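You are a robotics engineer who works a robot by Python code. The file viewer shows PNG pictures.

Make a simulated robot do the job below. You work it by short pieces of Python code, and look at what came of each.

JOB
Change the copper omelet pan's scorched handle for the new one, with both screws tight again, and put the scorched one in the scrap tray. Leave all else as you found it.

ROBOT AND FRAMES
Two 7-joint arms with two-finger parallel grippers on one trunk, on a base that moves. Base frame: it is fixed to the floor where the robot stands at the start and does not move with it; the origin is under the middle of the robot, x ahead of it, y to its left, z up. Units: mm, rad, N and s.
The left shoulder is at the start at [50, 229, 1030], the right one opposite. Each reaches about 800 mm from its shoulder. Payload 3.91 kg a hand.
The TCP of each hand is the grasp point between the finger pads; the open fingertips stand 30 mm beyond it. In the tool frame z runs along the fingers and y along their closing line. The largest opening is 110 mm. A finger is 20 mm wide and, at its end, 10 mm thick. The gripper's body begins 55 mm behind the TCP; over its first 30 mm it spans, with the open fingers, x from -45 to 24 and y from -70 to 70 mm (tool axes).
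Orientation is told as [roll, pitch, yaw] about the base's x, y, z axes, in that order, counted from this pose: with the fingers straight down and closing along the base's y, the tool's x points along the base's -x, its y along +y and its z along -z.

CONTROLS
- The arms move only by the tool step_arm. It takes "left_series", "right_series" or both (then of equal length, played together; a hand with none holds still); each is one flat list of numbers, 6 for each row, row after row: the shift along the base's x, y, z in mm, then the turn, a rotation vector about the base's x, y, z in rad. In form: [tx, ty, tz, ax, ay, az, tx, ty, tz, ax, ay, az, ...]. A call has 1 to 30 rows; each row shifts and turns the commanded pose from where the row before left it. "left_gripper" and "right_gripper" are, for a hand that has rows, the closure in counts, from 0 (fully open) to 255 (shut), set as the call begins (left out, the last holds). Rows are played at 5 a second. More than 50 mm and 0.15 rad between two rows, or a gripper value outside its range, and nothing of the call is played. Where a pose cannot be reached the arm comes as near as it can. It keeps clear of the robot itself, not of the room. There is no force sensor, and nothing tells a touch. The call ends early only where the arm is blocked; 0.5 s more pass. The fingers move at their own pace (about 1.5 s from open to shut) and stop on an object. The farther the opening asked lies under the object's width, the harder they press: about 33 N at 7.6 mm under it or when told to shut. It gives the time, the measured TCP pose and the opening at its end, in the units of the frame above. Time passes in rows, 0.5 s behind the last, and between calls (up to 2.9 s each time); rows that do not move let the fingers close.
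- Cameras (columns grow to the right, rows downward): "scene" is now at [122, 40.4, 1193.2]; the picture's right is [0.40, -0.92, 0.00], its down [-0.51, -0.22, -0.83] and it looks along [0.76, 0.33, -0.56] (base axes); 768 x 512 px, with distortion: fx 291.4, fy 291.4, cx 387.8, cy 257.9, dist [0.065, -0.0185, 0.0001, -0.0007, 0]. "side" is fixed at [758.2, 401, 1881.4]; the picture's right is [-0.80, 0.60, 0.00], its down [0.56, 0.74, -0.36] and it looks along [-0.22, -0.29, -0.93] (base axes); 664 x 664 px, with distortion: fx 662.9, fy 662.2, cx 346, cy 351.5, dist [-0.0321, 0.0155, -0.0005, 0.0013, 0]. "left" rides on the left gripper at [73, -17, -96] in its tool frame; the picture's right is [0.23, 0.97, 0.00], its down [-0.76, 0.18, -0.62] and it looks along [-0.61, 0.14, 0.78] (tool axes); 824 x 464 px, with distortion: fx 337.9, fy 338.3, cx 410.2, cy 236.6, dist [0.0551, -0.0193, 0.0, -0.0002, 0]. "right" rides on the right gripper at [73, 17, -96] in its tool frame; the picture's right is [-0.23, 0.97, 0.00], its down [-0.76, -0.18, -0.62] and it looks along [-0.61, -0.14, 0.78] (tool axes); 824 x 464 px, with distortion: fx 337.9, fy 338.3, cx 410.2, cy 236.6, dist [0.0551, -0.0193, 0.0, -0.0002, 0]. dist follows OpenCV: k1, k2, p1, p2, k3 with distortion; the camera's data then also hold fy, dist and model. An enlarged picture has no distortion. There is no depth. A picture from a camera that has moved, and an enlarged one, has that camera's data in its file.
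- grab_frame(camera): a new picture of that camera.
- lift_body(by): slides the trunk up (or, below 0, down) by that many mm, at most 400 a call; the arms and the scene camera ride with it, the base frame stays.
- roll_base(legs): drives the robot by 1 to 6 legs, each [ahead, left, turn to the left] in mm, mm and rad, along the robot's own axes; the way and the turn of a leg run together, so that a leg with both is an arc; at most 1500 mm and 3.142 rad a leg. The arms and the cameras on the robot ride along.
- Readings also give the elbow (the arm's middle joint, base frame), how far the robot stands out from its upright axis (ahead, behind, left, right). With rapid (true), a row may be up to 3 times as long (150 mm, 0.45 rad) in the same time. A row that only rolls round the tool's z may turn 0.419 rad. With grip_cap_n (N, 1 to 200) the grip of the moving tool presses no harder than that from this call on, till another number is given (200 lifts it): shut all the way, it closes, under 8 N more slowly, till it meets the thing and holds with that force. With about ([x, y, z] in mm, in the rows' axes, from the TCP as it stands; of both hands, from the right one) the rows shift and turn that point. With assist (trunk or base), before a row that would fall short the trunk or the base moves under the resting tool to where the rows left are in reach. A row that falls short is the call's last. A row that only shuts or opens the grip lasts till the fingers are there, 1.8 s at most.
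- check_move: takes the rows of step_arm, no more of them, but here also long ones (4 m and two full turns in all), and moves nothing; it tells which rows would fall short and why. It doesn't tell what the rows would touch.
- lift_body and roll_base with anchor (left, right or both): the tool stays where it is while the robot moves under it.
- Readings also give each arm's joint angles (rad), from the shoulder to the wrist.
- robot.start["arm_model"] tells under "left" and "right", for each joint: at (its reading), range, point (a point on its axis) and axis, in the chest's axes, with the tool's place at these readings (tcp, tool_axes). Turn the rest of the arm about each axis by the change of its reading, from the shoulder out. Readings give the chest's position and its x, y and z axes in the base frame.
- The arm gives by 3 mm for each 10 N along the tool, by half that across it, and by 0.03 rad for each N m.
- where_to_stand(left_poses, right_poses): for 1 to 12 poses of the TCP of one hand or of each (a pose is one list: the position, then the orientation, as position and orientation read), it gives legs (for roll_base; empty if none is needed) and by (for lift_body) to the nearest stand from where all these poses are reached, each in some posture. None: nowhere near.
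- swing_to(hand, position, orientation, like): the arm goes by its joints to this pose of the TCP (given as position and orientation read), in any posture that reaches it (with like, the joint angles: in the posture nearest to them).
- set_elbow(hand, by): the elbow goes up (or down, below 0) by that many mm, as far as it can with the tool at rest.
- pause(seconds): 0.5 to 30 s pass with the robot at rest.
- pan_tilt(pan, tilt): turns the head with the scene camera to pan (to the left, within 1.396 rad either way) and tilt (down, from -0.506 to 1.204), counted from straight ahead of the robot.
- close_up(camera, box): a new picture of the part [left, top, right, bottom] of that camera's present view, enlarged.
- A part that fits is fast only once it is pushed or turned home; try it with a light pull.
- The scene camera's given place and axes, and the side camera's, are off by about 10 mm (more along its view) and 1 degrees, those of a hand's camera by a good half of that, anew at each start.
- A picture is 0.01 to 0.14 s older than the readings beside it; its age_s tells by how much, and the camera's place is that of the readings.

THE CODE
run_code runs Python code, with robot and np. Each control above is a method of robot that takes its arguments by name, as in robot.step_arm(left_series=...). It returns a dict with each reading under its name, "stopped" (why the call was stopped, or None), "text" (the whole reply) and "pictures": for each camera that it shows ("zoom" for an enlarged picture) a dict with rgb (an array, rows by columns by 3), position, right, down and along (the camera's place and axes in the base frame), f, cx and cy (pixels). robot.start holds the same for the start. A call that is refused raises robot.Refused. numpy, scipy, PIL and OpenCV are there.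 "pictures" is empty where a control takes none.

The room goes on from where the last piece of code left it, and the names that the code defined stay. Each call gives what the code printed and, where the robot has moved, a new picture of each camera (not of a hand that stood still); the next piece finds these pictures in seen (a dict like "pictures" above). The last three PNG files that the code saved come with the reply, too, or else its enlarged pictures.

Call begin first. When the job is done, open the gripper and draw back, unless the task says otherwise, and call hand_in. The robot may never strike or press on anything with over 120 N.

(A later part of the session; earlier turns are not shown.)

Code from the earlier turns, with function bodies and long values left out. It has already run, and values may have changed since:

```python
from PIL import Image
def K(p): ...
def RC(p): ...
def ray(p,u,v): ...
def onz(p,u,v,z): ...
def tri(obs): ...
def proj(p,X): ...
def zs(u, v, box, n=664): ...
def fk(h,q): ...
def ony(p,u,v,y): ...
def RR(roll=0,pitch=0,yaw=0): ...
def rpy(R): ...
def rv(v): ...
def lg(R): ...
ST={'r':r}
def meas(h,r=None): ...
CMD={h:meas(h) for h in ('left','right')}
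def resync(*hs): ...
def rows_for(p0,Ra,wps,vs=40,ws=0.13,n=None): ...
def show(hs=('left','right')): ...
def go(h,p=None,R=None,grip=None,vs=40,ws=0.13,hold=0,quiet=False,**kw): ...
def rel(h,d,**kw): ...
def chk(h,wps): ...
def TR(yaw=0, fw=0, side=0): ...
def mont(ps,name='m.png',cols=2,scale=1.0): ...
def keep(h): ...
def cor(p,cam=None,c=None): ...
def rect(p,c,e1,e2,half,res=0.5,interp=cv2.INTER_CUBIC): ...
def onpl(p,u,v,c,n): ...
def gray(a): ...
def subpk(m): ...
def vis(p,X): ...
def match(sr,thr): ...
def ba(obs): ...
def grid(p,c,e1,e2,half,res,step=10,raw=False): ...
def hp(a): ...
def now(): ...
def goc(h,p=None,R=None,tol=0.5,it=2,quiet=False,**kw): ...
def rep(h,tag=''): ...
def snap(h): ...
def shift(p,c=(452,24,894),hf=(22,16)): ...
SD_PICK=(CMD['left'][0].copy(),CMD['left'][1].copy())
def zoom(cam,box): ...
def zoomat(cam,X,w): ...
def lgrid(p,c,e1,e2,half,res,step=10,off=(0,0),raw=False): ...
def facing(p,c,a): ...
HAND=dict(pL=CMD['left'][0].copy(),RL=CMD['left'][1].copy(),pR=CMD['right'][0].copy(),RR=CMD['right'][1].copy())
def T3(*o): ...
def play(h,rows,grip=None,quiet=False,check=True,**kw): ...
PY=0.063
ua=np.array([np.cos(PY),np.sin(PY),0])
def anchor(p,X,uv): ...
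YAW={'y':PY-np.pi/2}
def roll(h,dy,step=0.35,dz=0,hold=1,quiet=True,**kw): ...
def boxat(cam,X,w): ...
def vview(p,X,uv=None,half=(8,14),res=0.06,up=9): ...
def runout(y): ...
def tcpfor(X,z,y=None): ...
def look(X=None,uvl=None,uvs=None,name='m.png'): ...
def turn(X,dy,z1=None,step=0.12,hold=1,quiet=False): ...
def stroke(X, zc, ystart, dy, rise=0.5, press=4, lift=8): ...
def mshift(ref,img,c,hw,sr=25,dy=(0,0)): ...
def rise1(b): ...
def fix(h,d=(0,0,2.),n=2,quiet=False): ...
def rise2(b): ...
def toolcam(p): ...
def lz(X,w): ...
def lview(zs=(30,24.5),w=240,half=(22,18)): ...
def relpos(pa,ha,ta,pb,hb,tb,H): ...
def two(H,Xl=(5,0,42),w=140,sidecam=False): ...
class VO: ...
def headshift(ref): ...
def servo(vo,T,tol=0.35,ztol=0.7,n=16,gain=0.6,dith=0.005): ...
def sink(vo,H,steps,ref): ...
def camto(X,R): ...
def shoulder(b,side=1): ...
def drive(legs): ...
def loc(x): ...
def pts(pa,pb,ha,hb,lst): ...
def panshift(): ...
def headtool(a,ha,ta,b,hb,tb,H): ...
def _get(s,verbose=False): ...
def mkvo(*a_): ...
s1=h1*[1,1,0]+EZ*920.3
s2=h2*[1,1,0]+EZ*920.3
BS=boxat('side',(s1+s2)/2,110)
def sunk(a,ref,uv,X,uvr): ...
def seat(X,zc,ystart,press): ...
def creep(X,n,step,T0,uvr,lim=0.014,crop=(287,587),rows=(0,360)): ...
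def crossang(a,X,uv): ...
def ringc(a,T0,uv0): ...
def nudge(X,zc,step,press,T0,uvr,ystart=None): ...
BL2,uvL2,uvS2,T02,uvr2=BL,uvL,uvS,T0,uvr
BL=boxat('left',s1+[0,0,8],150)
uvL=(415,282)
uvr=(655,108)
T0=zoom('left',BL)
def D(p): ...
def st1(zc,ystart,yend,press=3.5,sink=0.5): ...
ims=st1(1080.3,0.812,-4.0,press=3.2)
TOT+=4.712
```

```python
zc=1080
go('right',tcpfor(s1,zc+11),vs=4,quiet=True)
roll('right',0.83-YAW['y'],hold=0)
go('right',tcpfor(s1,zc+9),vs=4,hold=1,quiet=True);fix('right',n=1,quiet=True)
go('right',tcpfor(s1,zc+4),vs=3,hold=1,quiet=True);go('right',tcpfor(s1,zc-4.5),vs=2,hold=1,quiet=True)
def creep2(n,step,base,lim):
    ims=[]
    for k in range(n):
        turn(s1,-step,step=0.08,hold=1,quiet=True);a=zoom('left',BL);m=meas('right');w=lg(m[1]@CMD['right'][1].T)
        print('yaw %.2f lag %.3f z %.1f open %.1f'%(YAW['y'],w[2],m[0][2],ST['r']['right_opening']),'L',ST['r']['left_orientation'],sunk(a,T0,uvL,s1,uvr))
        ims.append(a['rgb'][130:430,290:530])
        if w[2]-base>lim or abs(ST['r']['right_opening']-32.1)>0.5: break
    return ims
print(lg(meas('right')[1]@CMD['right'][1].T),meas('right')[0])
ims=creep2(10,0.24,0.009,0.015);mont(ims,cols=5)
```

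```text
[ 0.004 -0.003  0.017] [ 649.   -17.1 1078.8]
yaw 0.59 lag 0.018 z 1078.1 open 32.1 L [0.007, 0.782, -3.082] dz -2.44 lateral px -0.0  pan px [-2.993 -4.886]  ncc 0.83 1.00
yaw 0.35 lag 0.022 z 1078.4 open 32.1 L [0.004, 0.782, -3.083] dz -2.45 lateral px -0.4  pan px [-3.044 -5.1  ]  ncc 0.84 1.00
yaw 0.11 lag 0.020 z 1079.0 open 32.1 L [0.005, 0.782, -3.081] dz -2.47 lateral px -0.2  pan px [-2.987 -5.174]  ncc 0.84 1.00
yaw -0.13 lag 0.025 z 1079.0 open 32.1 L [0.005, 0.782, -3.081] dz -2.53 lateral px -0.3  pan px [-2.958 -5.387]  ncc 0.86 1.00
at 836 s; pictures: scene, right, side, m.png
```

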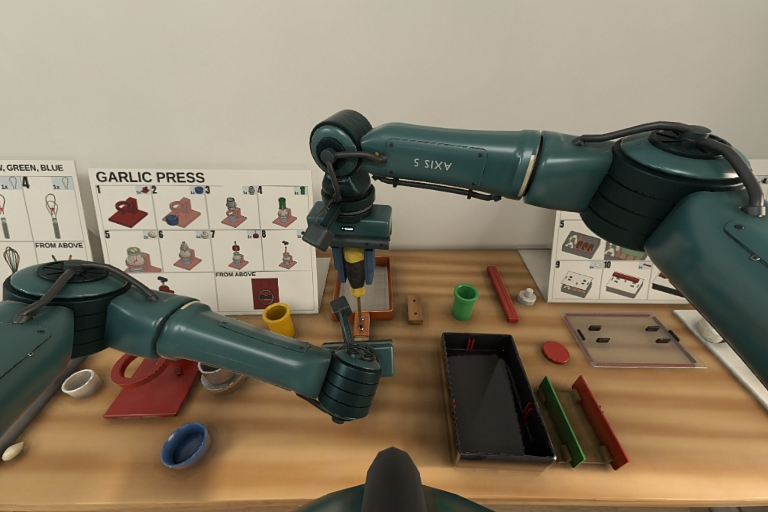

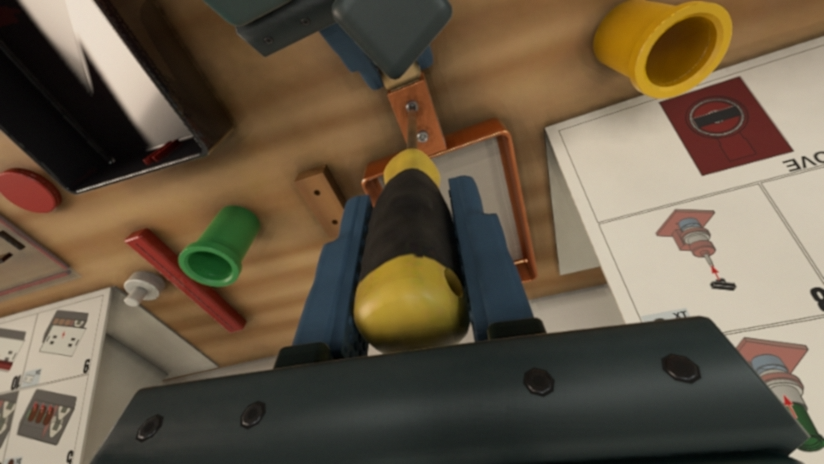

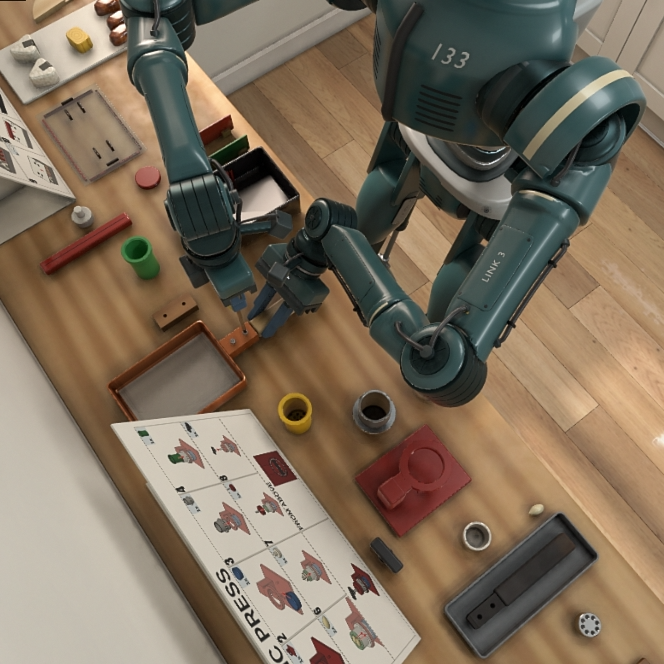

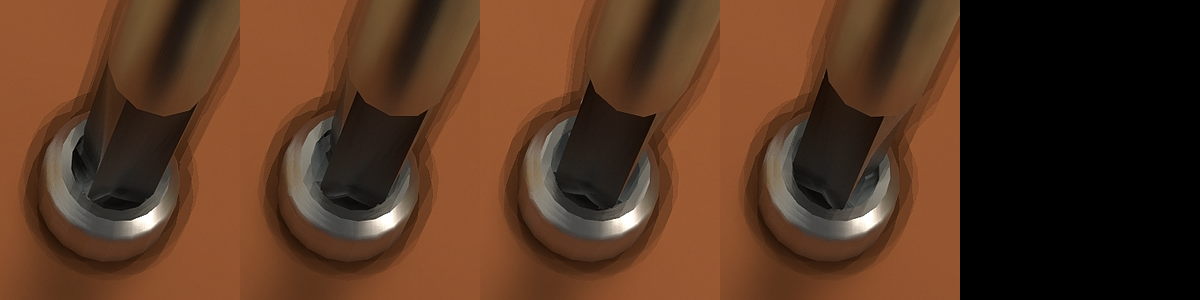

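```python
ims=creep2(14,0.2,0.02,0.013);mont(ims,cols=5)
```

```text
yaw -0.33 lag 0.023 z 1078.9 open 32.1 L [0.005, 0.782, -3.08] dz -2.57 lateral px -0.4  pan px [-2.925 -5.594]  ncc 0.87 1.00
yaw -0.53 lag 0.021 z 1078.0 open 32.1 L [0.006, 0.781, -3.081] dz -2.55 lateral px -0.0  pan px [-2.898 -5.719]  ncc 0.83 1.00
yaw -0.73 lag 0.017 z 1078.0 open 32.1 L [0.005, 0.782, -3.08] dz -2.57 lateral px -0.0  pan px [-2.927 -5.883]  ncc 0.83 1.00
yaw -0.93 lag 0.024 z 1077.8 open 32.1 L [0.006, 0.782, -3.079] dz -2.58 lateral px 0.2  pan px [-2.871 -5.914]  ncc 0.84 1.00
yaw -1.13 lag 0.025 z 1078.3 open 32.1 L [0.006, 0.78, -3.079] dz -2.72 lateral px -0.2  pan px [-2.945 -6.003]  ncc 0.83 1.00
yaw -1.33 lag 0.019 z 1078.3 open 32.1 L [0.006, 0.78, -3.08] dz -2.70 lateral px -0.5  pan px [-2.968 -5.894]  ncc 0.84 1.00
yaw -1.53 lag 0.016 z 1079.3 open 32.2 L [0.006, 0.78, -3.08] dz -2.72 lateral px -0.4  pan px [-2.992 -5.945]  ncc 0.85 1.00
yaw -1.73 lag 0.025 z 1079.1 open 32.2 L [0.007, 0.782, -3.081] dz -2.71 lateral px -0.3  pan px [-2.96  -5.897]  ncc 0.87 1.00
yaw -1.93 lag 0.023 z 1079.2 open 32.2 L [0.007, 0.78, -3.081] dz -2.74 lateral px 0.0  pan px [-2.968 -5.946]  ncc 0.86 1.00
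yaw -2.13 lag 0.020 z 1079.2 open 32.2 L [0.007, 0.78, -3.081] dz -2.86 lateral px -0.3  pan px [-3.013 -5.962]  ncc 0.84 1.00
yaw -2.33 lag 0.016 z 1079.2 open 32.2 L [0.007, 0.78, -3.081] dz -2.82 lateral px -0.1  pan px [-2.998 -5.913]  ncc 0.83 1.00
yaw -2.53 lag 0.020 z 1079.2 open 32.2 L [0.004, 0.78, -3.08] dz -2.82 lateral px -0.2  pan px [-3.083 -5.934]  ncc 0.84 1.00
yaw -2.73 lag 0.024 z 1078.3 open 32.2 L [0.004, 0.78, -3.08] dz -2.89 lateral px -0.2  pan px [-3.141 -6.061]  ncc 0.83 1.00
yaw -2.93 lag 0.020 z 1078.2 open 32.2 L [0.004, 0.78, -3.08] dz -2.90 lateral px -0.1  pan px [-3.149 -6.08 ]  ncc 0.84 1.00
at 850 s; pictures: scene, right, side, m.png
```

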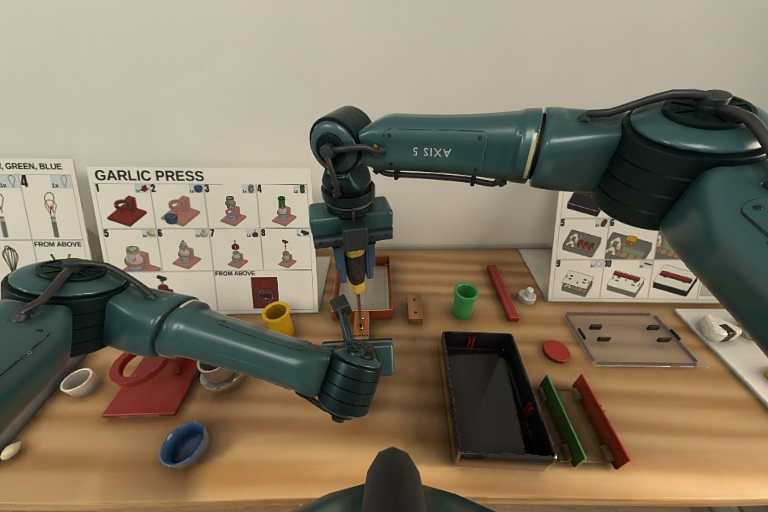

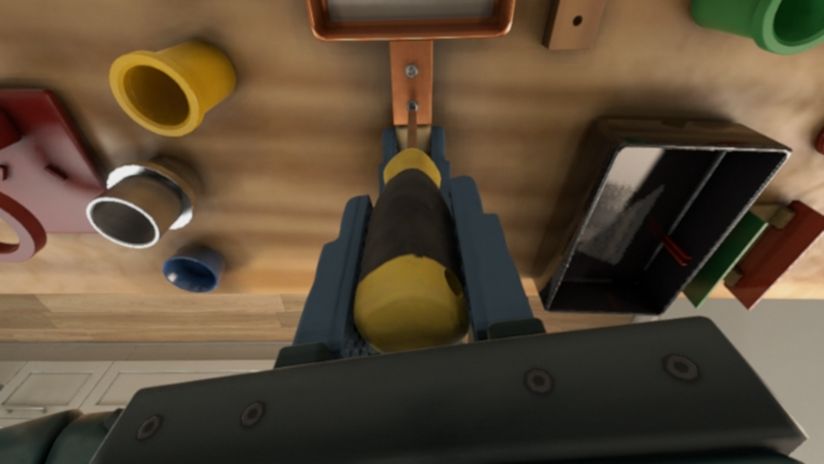

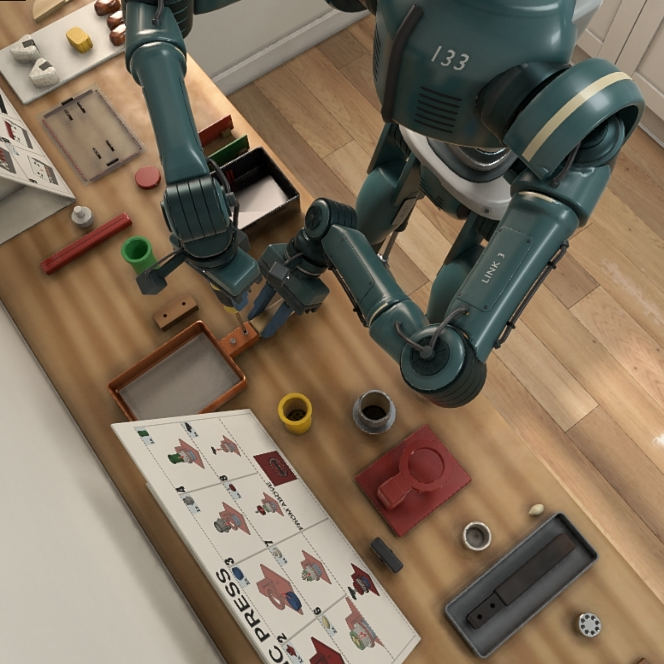

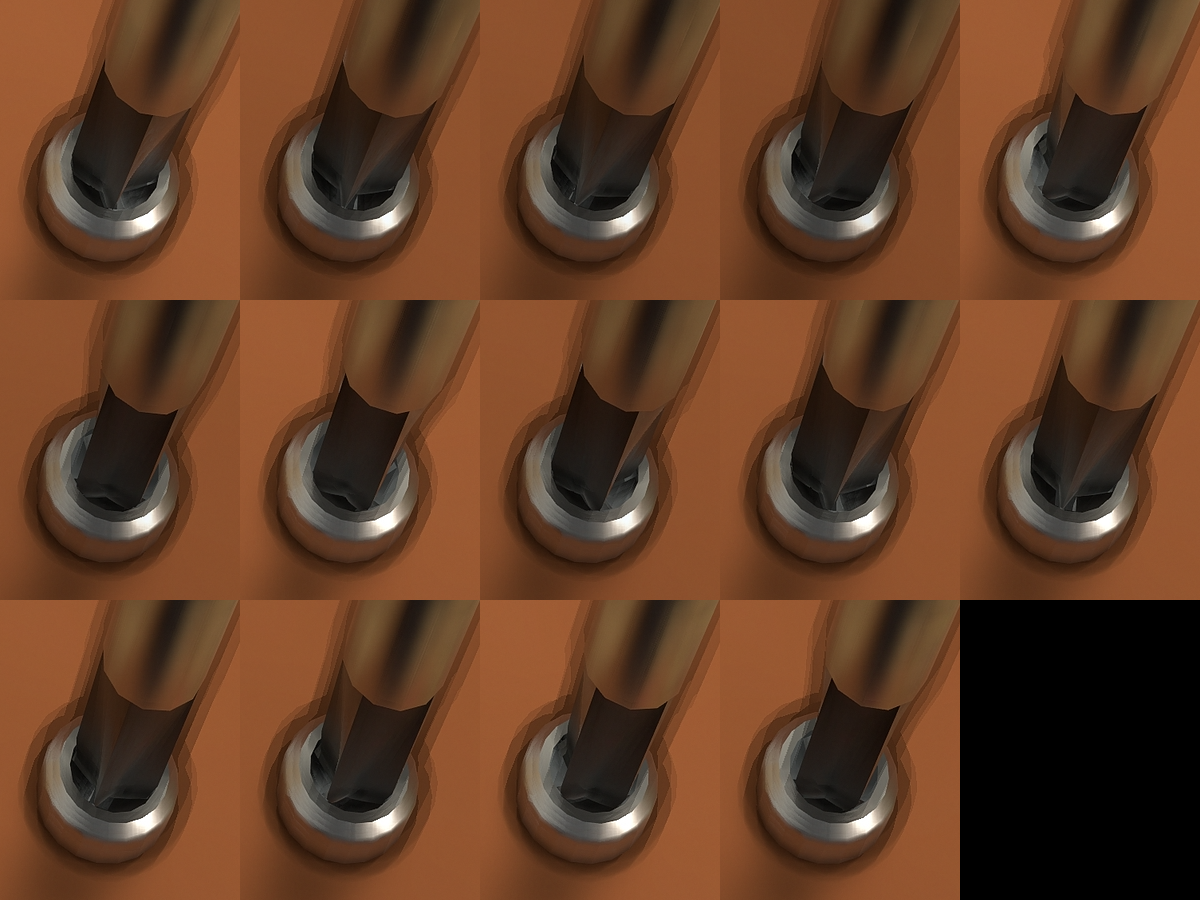

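```python
ims=creep2(11,0.12,0.021,0.016);mont(ims,cols=5)
```

```text
yaw -3.05 lag 0.021 z 1078.4 open 32.2 L [0.004, 0.78, -3.08] dz -2.90 lateral px -0.1  pan px [-3.159 -6.063]  ncc 0.85 1.00
yaw -3.17 lag 0.026 z 1078.4 open 32.2 L [0.004, 0.78, -3.08] dz -2.90 lateral px -0.1  pan px [-3.131 -6.031]  ncc 0.86 1.00
yaw -3.29 lag 0.025 z 1078.4 open 32.2 L [0.004, 0.78, -3.08] dz -2.89 lateral px -0.2  pan px [-3.16  -5.952]  ncc 0.87 1.00
yaw -3.41 lag 0.037 z 1078.4 open 32.2 L [0.004, 0.78, -3.081] dz -3.00 lateral px -0.7  pan px [-3.171 -6.036]  ncc 0.87 1.00
yaw -3.53 lag 0.052 z 1078.4 open 32.2 L [0.006, 0.781, -3.09] dz -2.80 lateral px -1.0  pan px [-3.448 -5.412]  ncc 0.86 1.00
at 854 s; pictures: scene, right, side, m.png
```

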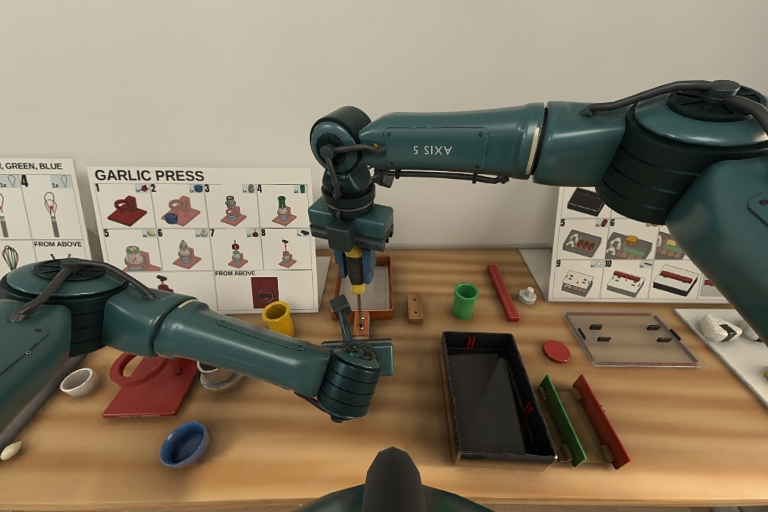

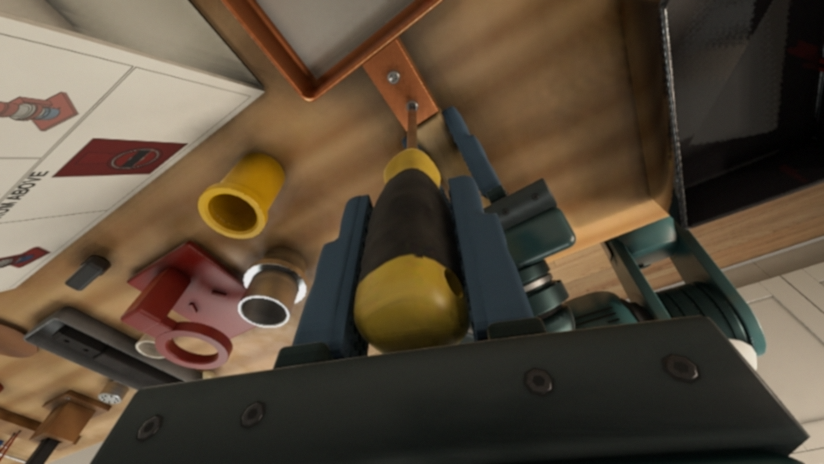

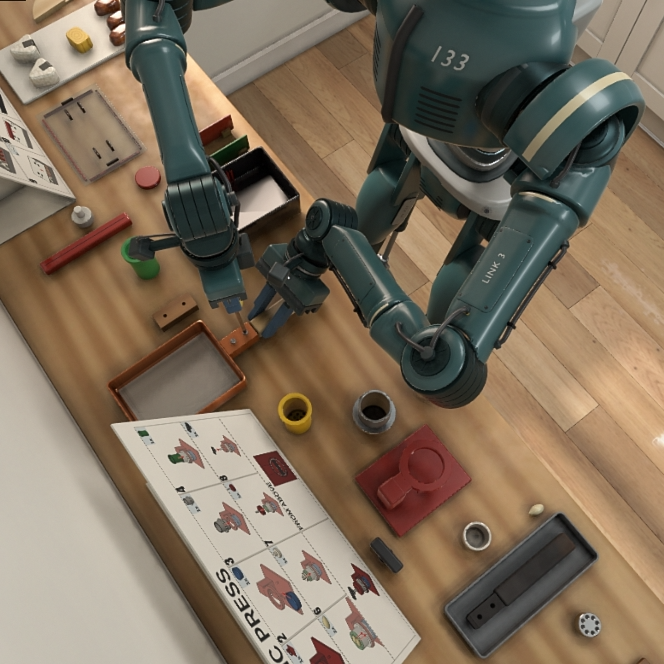

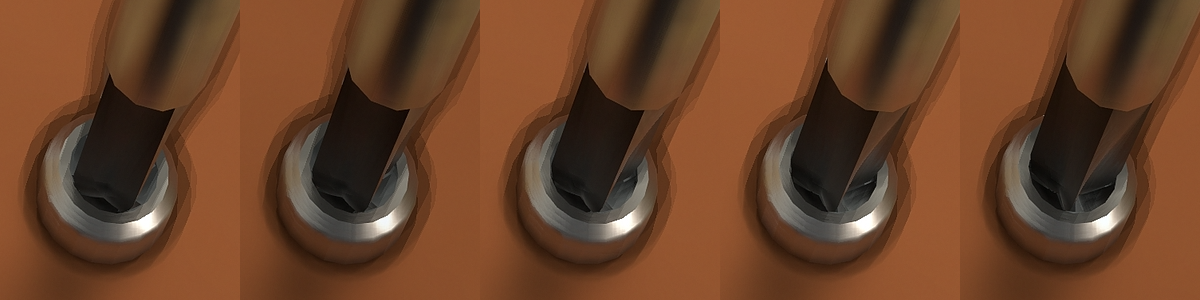

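```python
ims=creep2(1,0.06,0.021,0.016)
turn(s1,0.17,step=0.06,hold=1,quiet=True);m=meas('right');print(lg(m[1]@CMD['right'][1].T),ST['r']['right_opening'],ST['r']['left_orientation'])
go('right',tcpfor(s1,1083),vs=2,hold=1,quiet=True);print(meas('right')[0]-CMD['right'][0],meas('left')[0])
if abs(meas('right')[0][2]-CMD['right'][0][2])<2:
    go('right',tcpfor(s1,1092),vs=3,hold=1,quiet=True);print(meas('right')[0]-CMD['right'][0],meas('left')[0])
a=zoom('left',BL);print('yaw',YAW,'expect if following %.2f'%((-3.59+0.1-PY+0.6)%(np.pi/2)),'cross %.2f/%.2f'%crossang(a,s1,ringc(a,T0,uvL)),sunk(a,T0,uvL,s1,uvr))
mont(ims+[a['rgb'][130:430,290:530]],cols=2)
```

```text
yaw -3.59 lag 0.057 z 1079.0 open 32.3 L [0.002, 0.782, -3.093] dz -2.85 lateral px -1.5  pan px [-3.228 -5.369]  ncc 0.86 1.00
[0.005 0.002 0.014] 32.3 [0.006, 0.783, -3.086]
[-1.042 -1.157  0.6  ] [604.6 -17.6 920.2]
[-0.442  0.243 -0.2  ] [604.6 -17.6 920.2]
yaw {'y': np.float64(-3.419999999999978)} expect if following 0.19 cross 0.13/0.58 dz -2.74 lateral px -0.2  pan px [-2.885 -5.056]  ncc 0.99 1.00
at 857 s; pictures: scene, right, side, m.png
```

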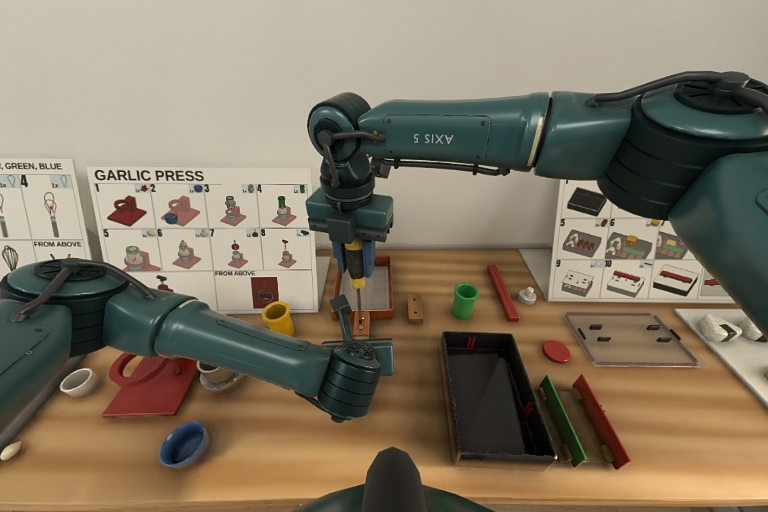

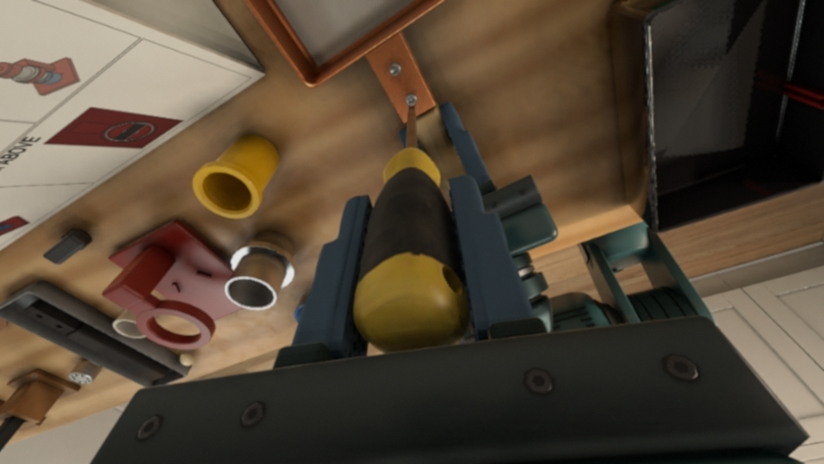

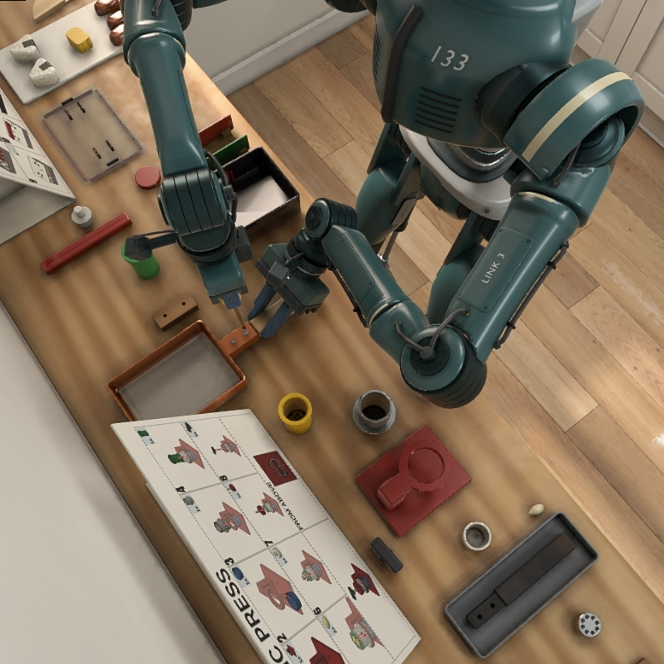

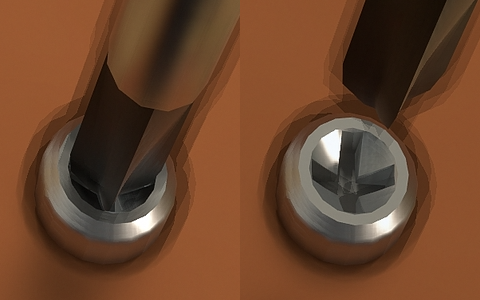

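```python
aprev=a
go('right',tcpfor(s1,1084),vs=3,hold=1,quiet=True);go('right',tcpfor(s1,1074.5),vs=2,hold=1,quiet=True)
print(lg(meas('right')[1]@CMD['right'][1].T),meas('right')[0])
ims=creep2(4,0.065,0.018,0.044)
yend=YAW['y']
turn(s1,-3.44-YAW['y'],step=0.06,hold=1,quiet=True);m=meas('right');print(lg(m[1]@CMD['right'][1].T),ST['r']['right_opening'],ST['r']['left_orientation'])
go('right',tcpfor(s1,1083),vs=2,hold=1,quiet=True);print(meas('right')[0]-CMD['right'][0],meas('left')[0])
if abs(meas('right')[0][2]-CMD['right'][0][2])<2:
    go('right',tcpfor(s1,1092),vs=3,hold=1,quiet=True);print(meas('right')[0]-CMD['right'][0],meas('left')[0])
a=zoom('left',BL);print('yend',yend,'cross %.3f/%.2f'%crossang(a,s1,ringc(a,T0,uvL)),'before %.3f/%.2f'%crossang(aprev,s1,ringc(aprev,T0,uvL)),sunk(a,T0,uvL,s1,uvr))
mont(ims+[x['rgb'][130:430,290:530] for x in (aprev,a)],cols=6)
```

```text
[ 0.002 -0.001  0.015] [ 653.4  -18.2 1078.6]
yaw -3.48 lag 0.021 z 1078.6 open 32.3 L [0.004, 0.782, -3.084] dz -2.93 lateral px -0.8  pan px [-2.975 -4.463]  ncc 0.87 1.00
yaw -3.55 lag 0.028 z 1078.6 open 32.3 L [0.004, 0.782, -3.084] dz -2.92 lateral px -0.9  pan px [-2.974 -4.417]  ncc 0.86 1.00
yaw -3.61 lag 0.054 z 1078.5 open 32.5 L [0.005, 0.78, -3.094] dz -2.91 lateral px -2.2  pan px [-2.982 -4.189]  ncc 0.86 1.00
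yaw -3.68 lag 0.059 z 1077.7 open 33.2 L [0.005, 0.78, -3.094] dz -2.92 lateral px -2.1  pan px [-2.958 -4.194]  ncc 0.86 1.00
[ 0.003 -0.007  0.018] 32.8 [0.005, 0.781, -3.083]
[0.26  0.476 0.4  ] [605.3 -18.5 919.9]
[-1.14  -0.124 -0.4  ] [605.3 -18.5 919.9]
yend -3.6799999999999806 cross 0.132/0.57 before 0.126/0.58 dz -2.73 lateral px -0.1  pan px [-2.865 -3.685]  ncc 0.98 1.00
at 865 s; pictures: scene, side, m.png
```

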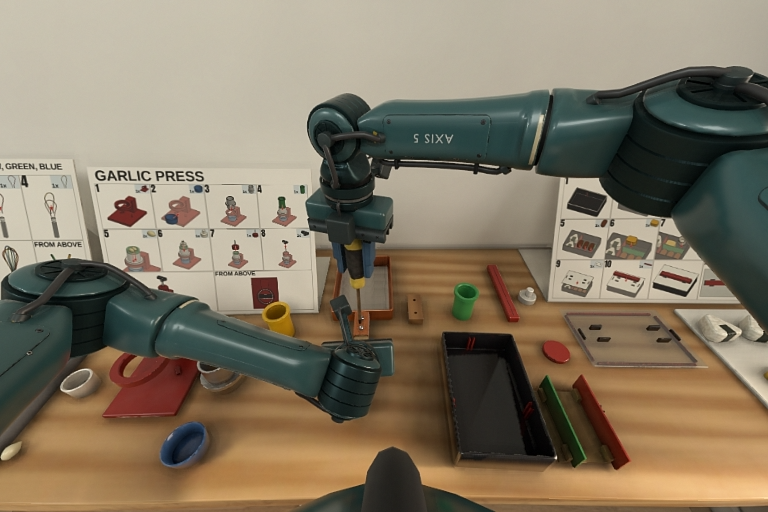

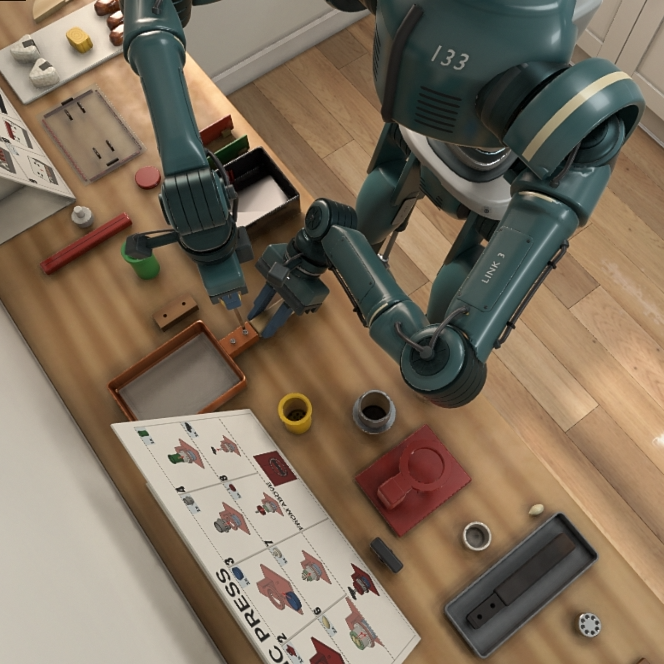

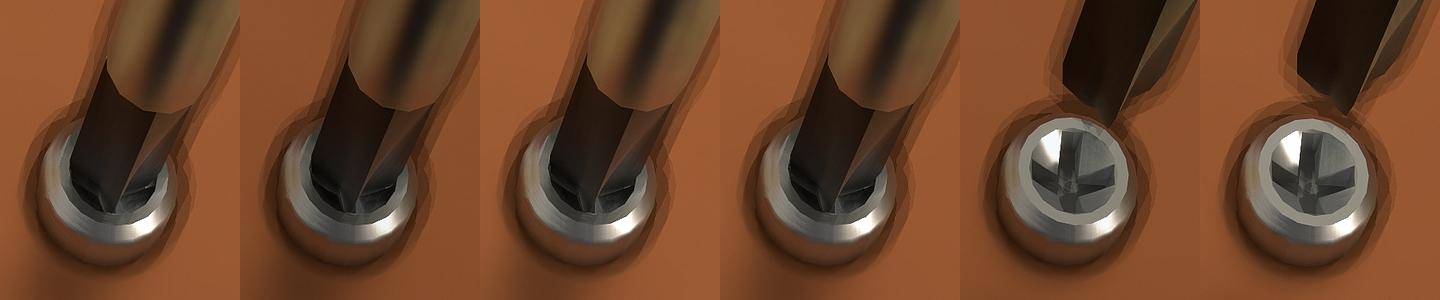

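```python
go('right',tcpfor(s1,1135),vs=10,hold=1,quiet=True)
aa=zoom('left',boxat('left',(s1+s2)/2,230));bb=zoom('side',BS)
Image.fromarray(aa['rgb']).save('a.png');Image.fromarray(bb['rgb']).save('b.png')
mont([T02['rgb'][:,237:637],zoom('left',BL2)['rgb'][:,237:637],T0['rgb'][:,215:615],zoom('left',BL)['rgb'][:,215:615]],cols=4)
print(ST['r']['right_opening'])
```

```text
32.8
at 866 s; pictures: scene, right, side, a.png, b.png, m.png
```

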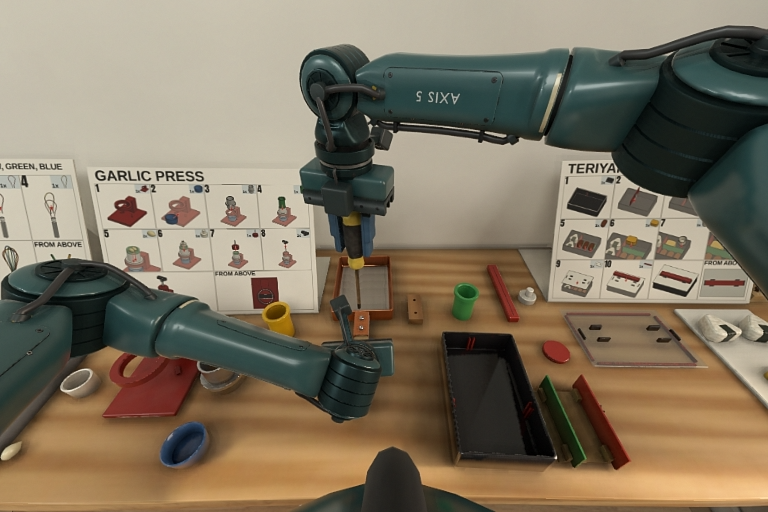

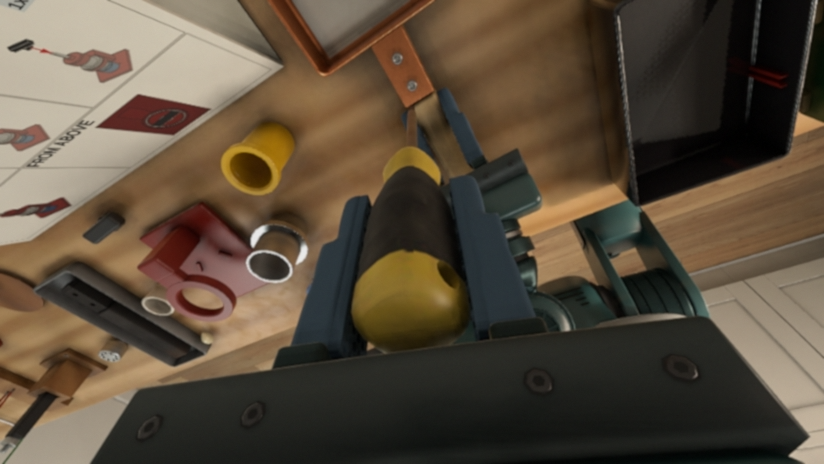

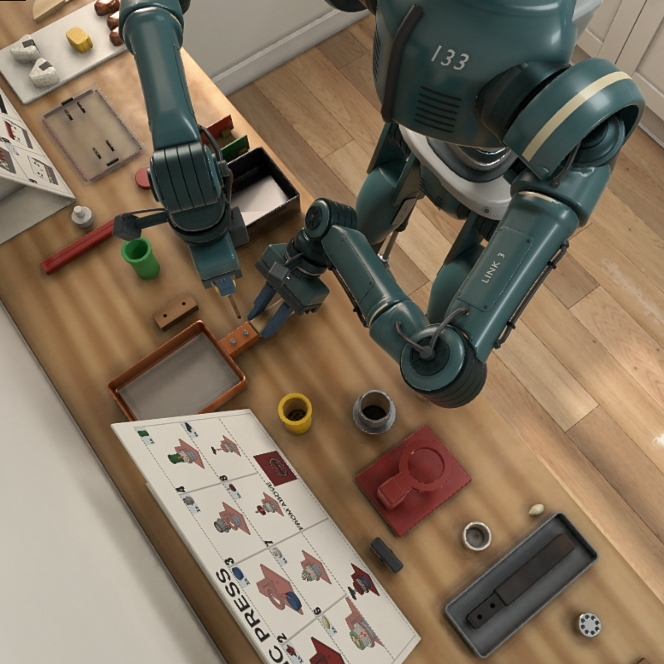

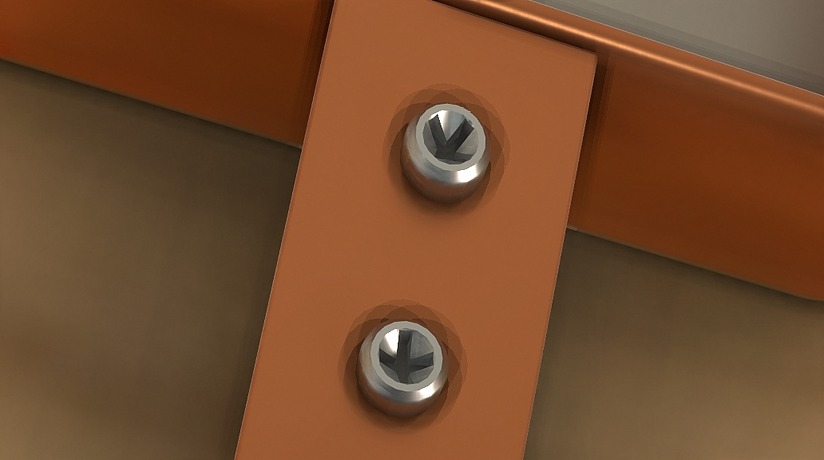

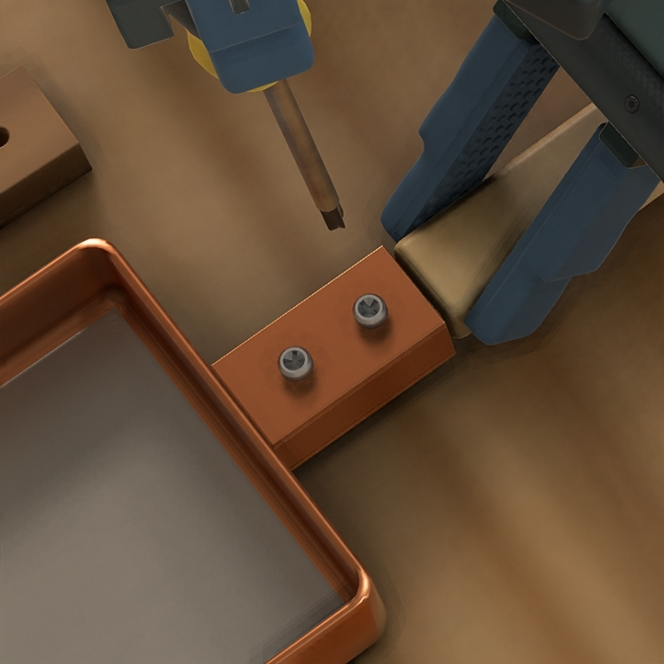

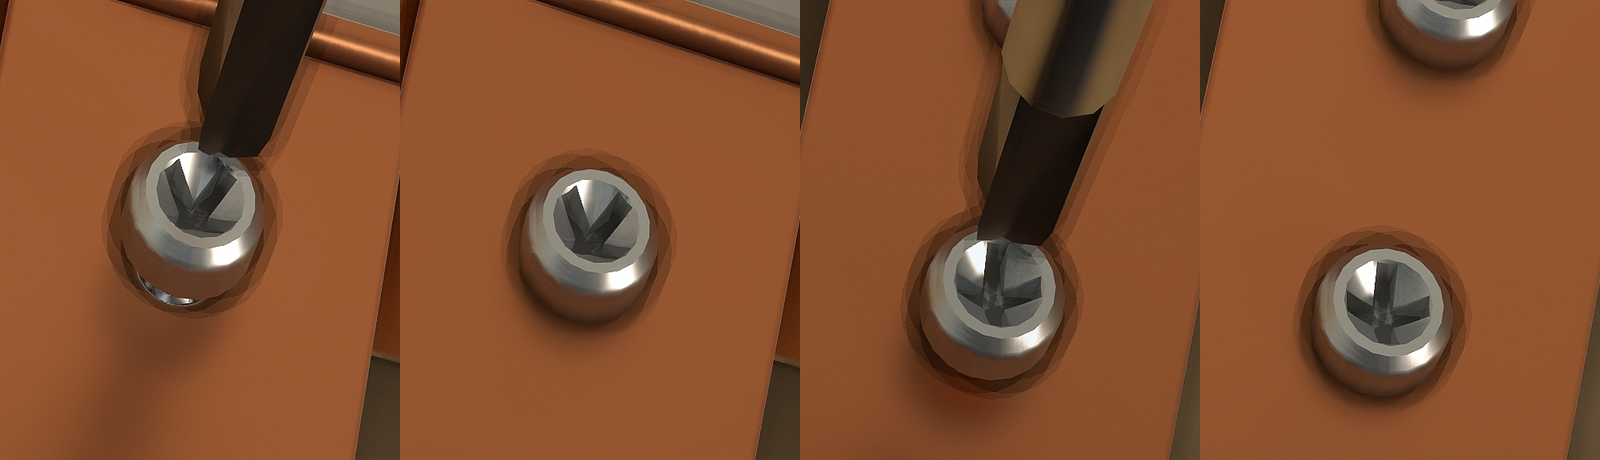

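```python
Bx=[330,60,510,161]
p0=zoom('left',Bx);q0=zoom('side',BS)
rel('left',-5*ua,vs=2,hold=1,quiet=True);p1=zoom('left',Bx);q1=zoom('side',BS);print(meas('left')[0])
rel('left',5*ua,vs=2,hold=1,quiet=True);p2=zoom('left',Bx);q2=zoom('side',BS);print(meas('left')[0])
print('socket shift in hand camera px',mshift(p0['rgb'],p1['rgb'],(395,200),60),mshift(p0['rgb'],p2['rgb'],(395,200),60))
print('socket shift in side camera px',mshift(q0['rgb'],q1['rgb'],(296,362),25),mshift(q0['rgb'],q2['rgb'],(296,362),25))
mont([p0,p1],cols=2)
```

```text
[600.4 -18.3 919.1]
[603.5 -18.1 919.8]
socket shift in hand camera px (array([  1.939, -10.854]), np.float32(0.9927257)) (array([-1.006,  4.848]), np.float32(0.99467564))
socket shift in side camera px (array([13.132, -5.699]), np.float32(0.99216926)) (array([11.135, -4.413]), np.float32(0.9883532))
at 868 s; pictures: scene, side, m.png
```

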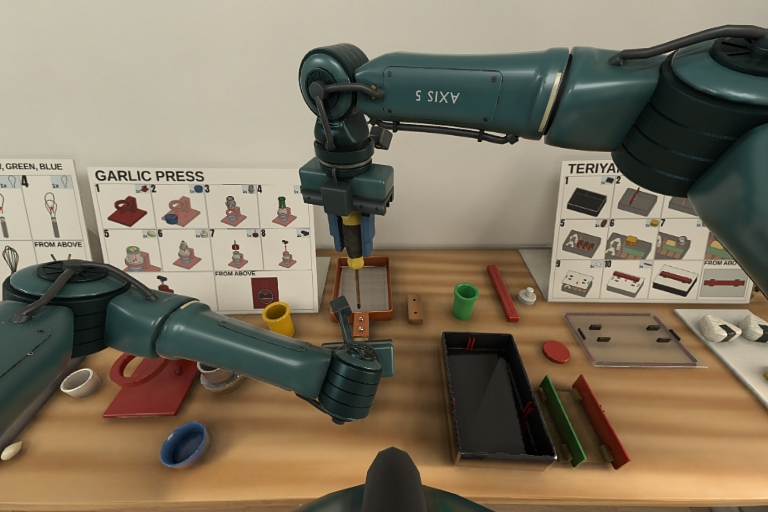

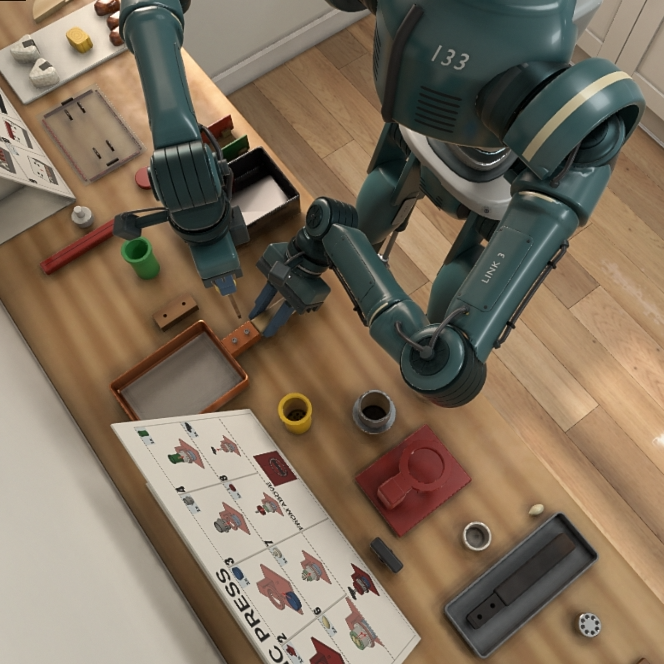

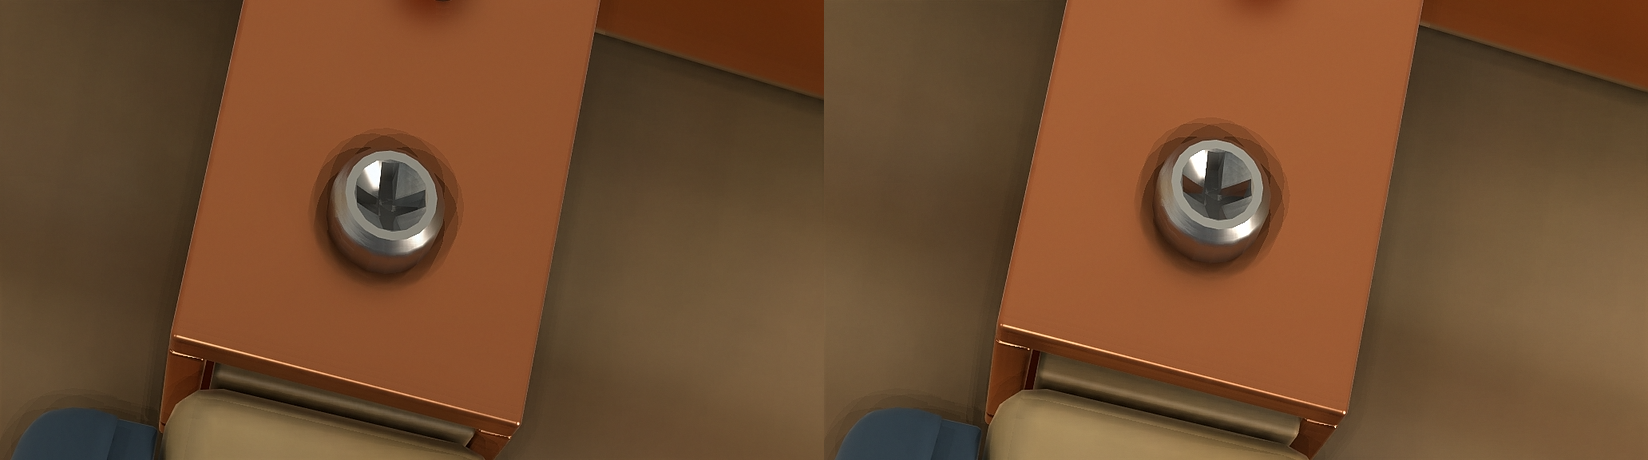

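```python
print(HAND,SD_PICK)
rel('left',1.5*ua,vs=2,hold=0,quiet=True)
go('right',[650,-16,1190],vs=25,quiet=True)
roll('right',-np.pi/2-YAW['y'],hold=0)
go('right',[590,-170,1200],vs=30,quiet=True)
rel('left',[0,0,0],grip=135,hold=3,quiet=True);print(ST['r']['left_opening'])
rel('left',[-15,0,45],vs=12,quiet=True)
rel('left',[0,0,40],vs=20,hold=1)
Image.fromarray(zoom('left',boxat('left',(s1+s2)/2,200))['rgb']).save('a.png')
```

```text
{'pL': array([ 430.,   40., 1130.]), 'RL': array([[ 0.   , -1.   , -0.   ],
       [-0.697, -0.   , -0.717],
       [ 0.717, -0.   , -0.697]]), 'pR': array([ 430.5  ,   -4.859, 1147.769]), 'RR': array([[ 1.   ,  0.   ,  0.   ],
       [ 0.   , -0.726,  0.687],
       [-0.   , -0.687, -0.726]])} (array([452.3,  19.5, 914.5]), array([[-0.002, -1.   , -0.002],
       [-0.999,  0.002, -0.044],
       [ 0.044,  0.002, -0.999]]))
52.1
left t 876.5 pos [ 590.6  -17.6 1005.5] rpy [-0.004  0.778 -3.085] open 52.1 err [-0.348 -0.519  1.   ] [ 0.003  0.002 -0.004] q [ 1.442  0.412 -1.798  2.224 -2.567  1.702  1.913] elb [520.3, 261.9, 1191.5]
at 877 s; pictures: scene, right, left, side, a.png
```

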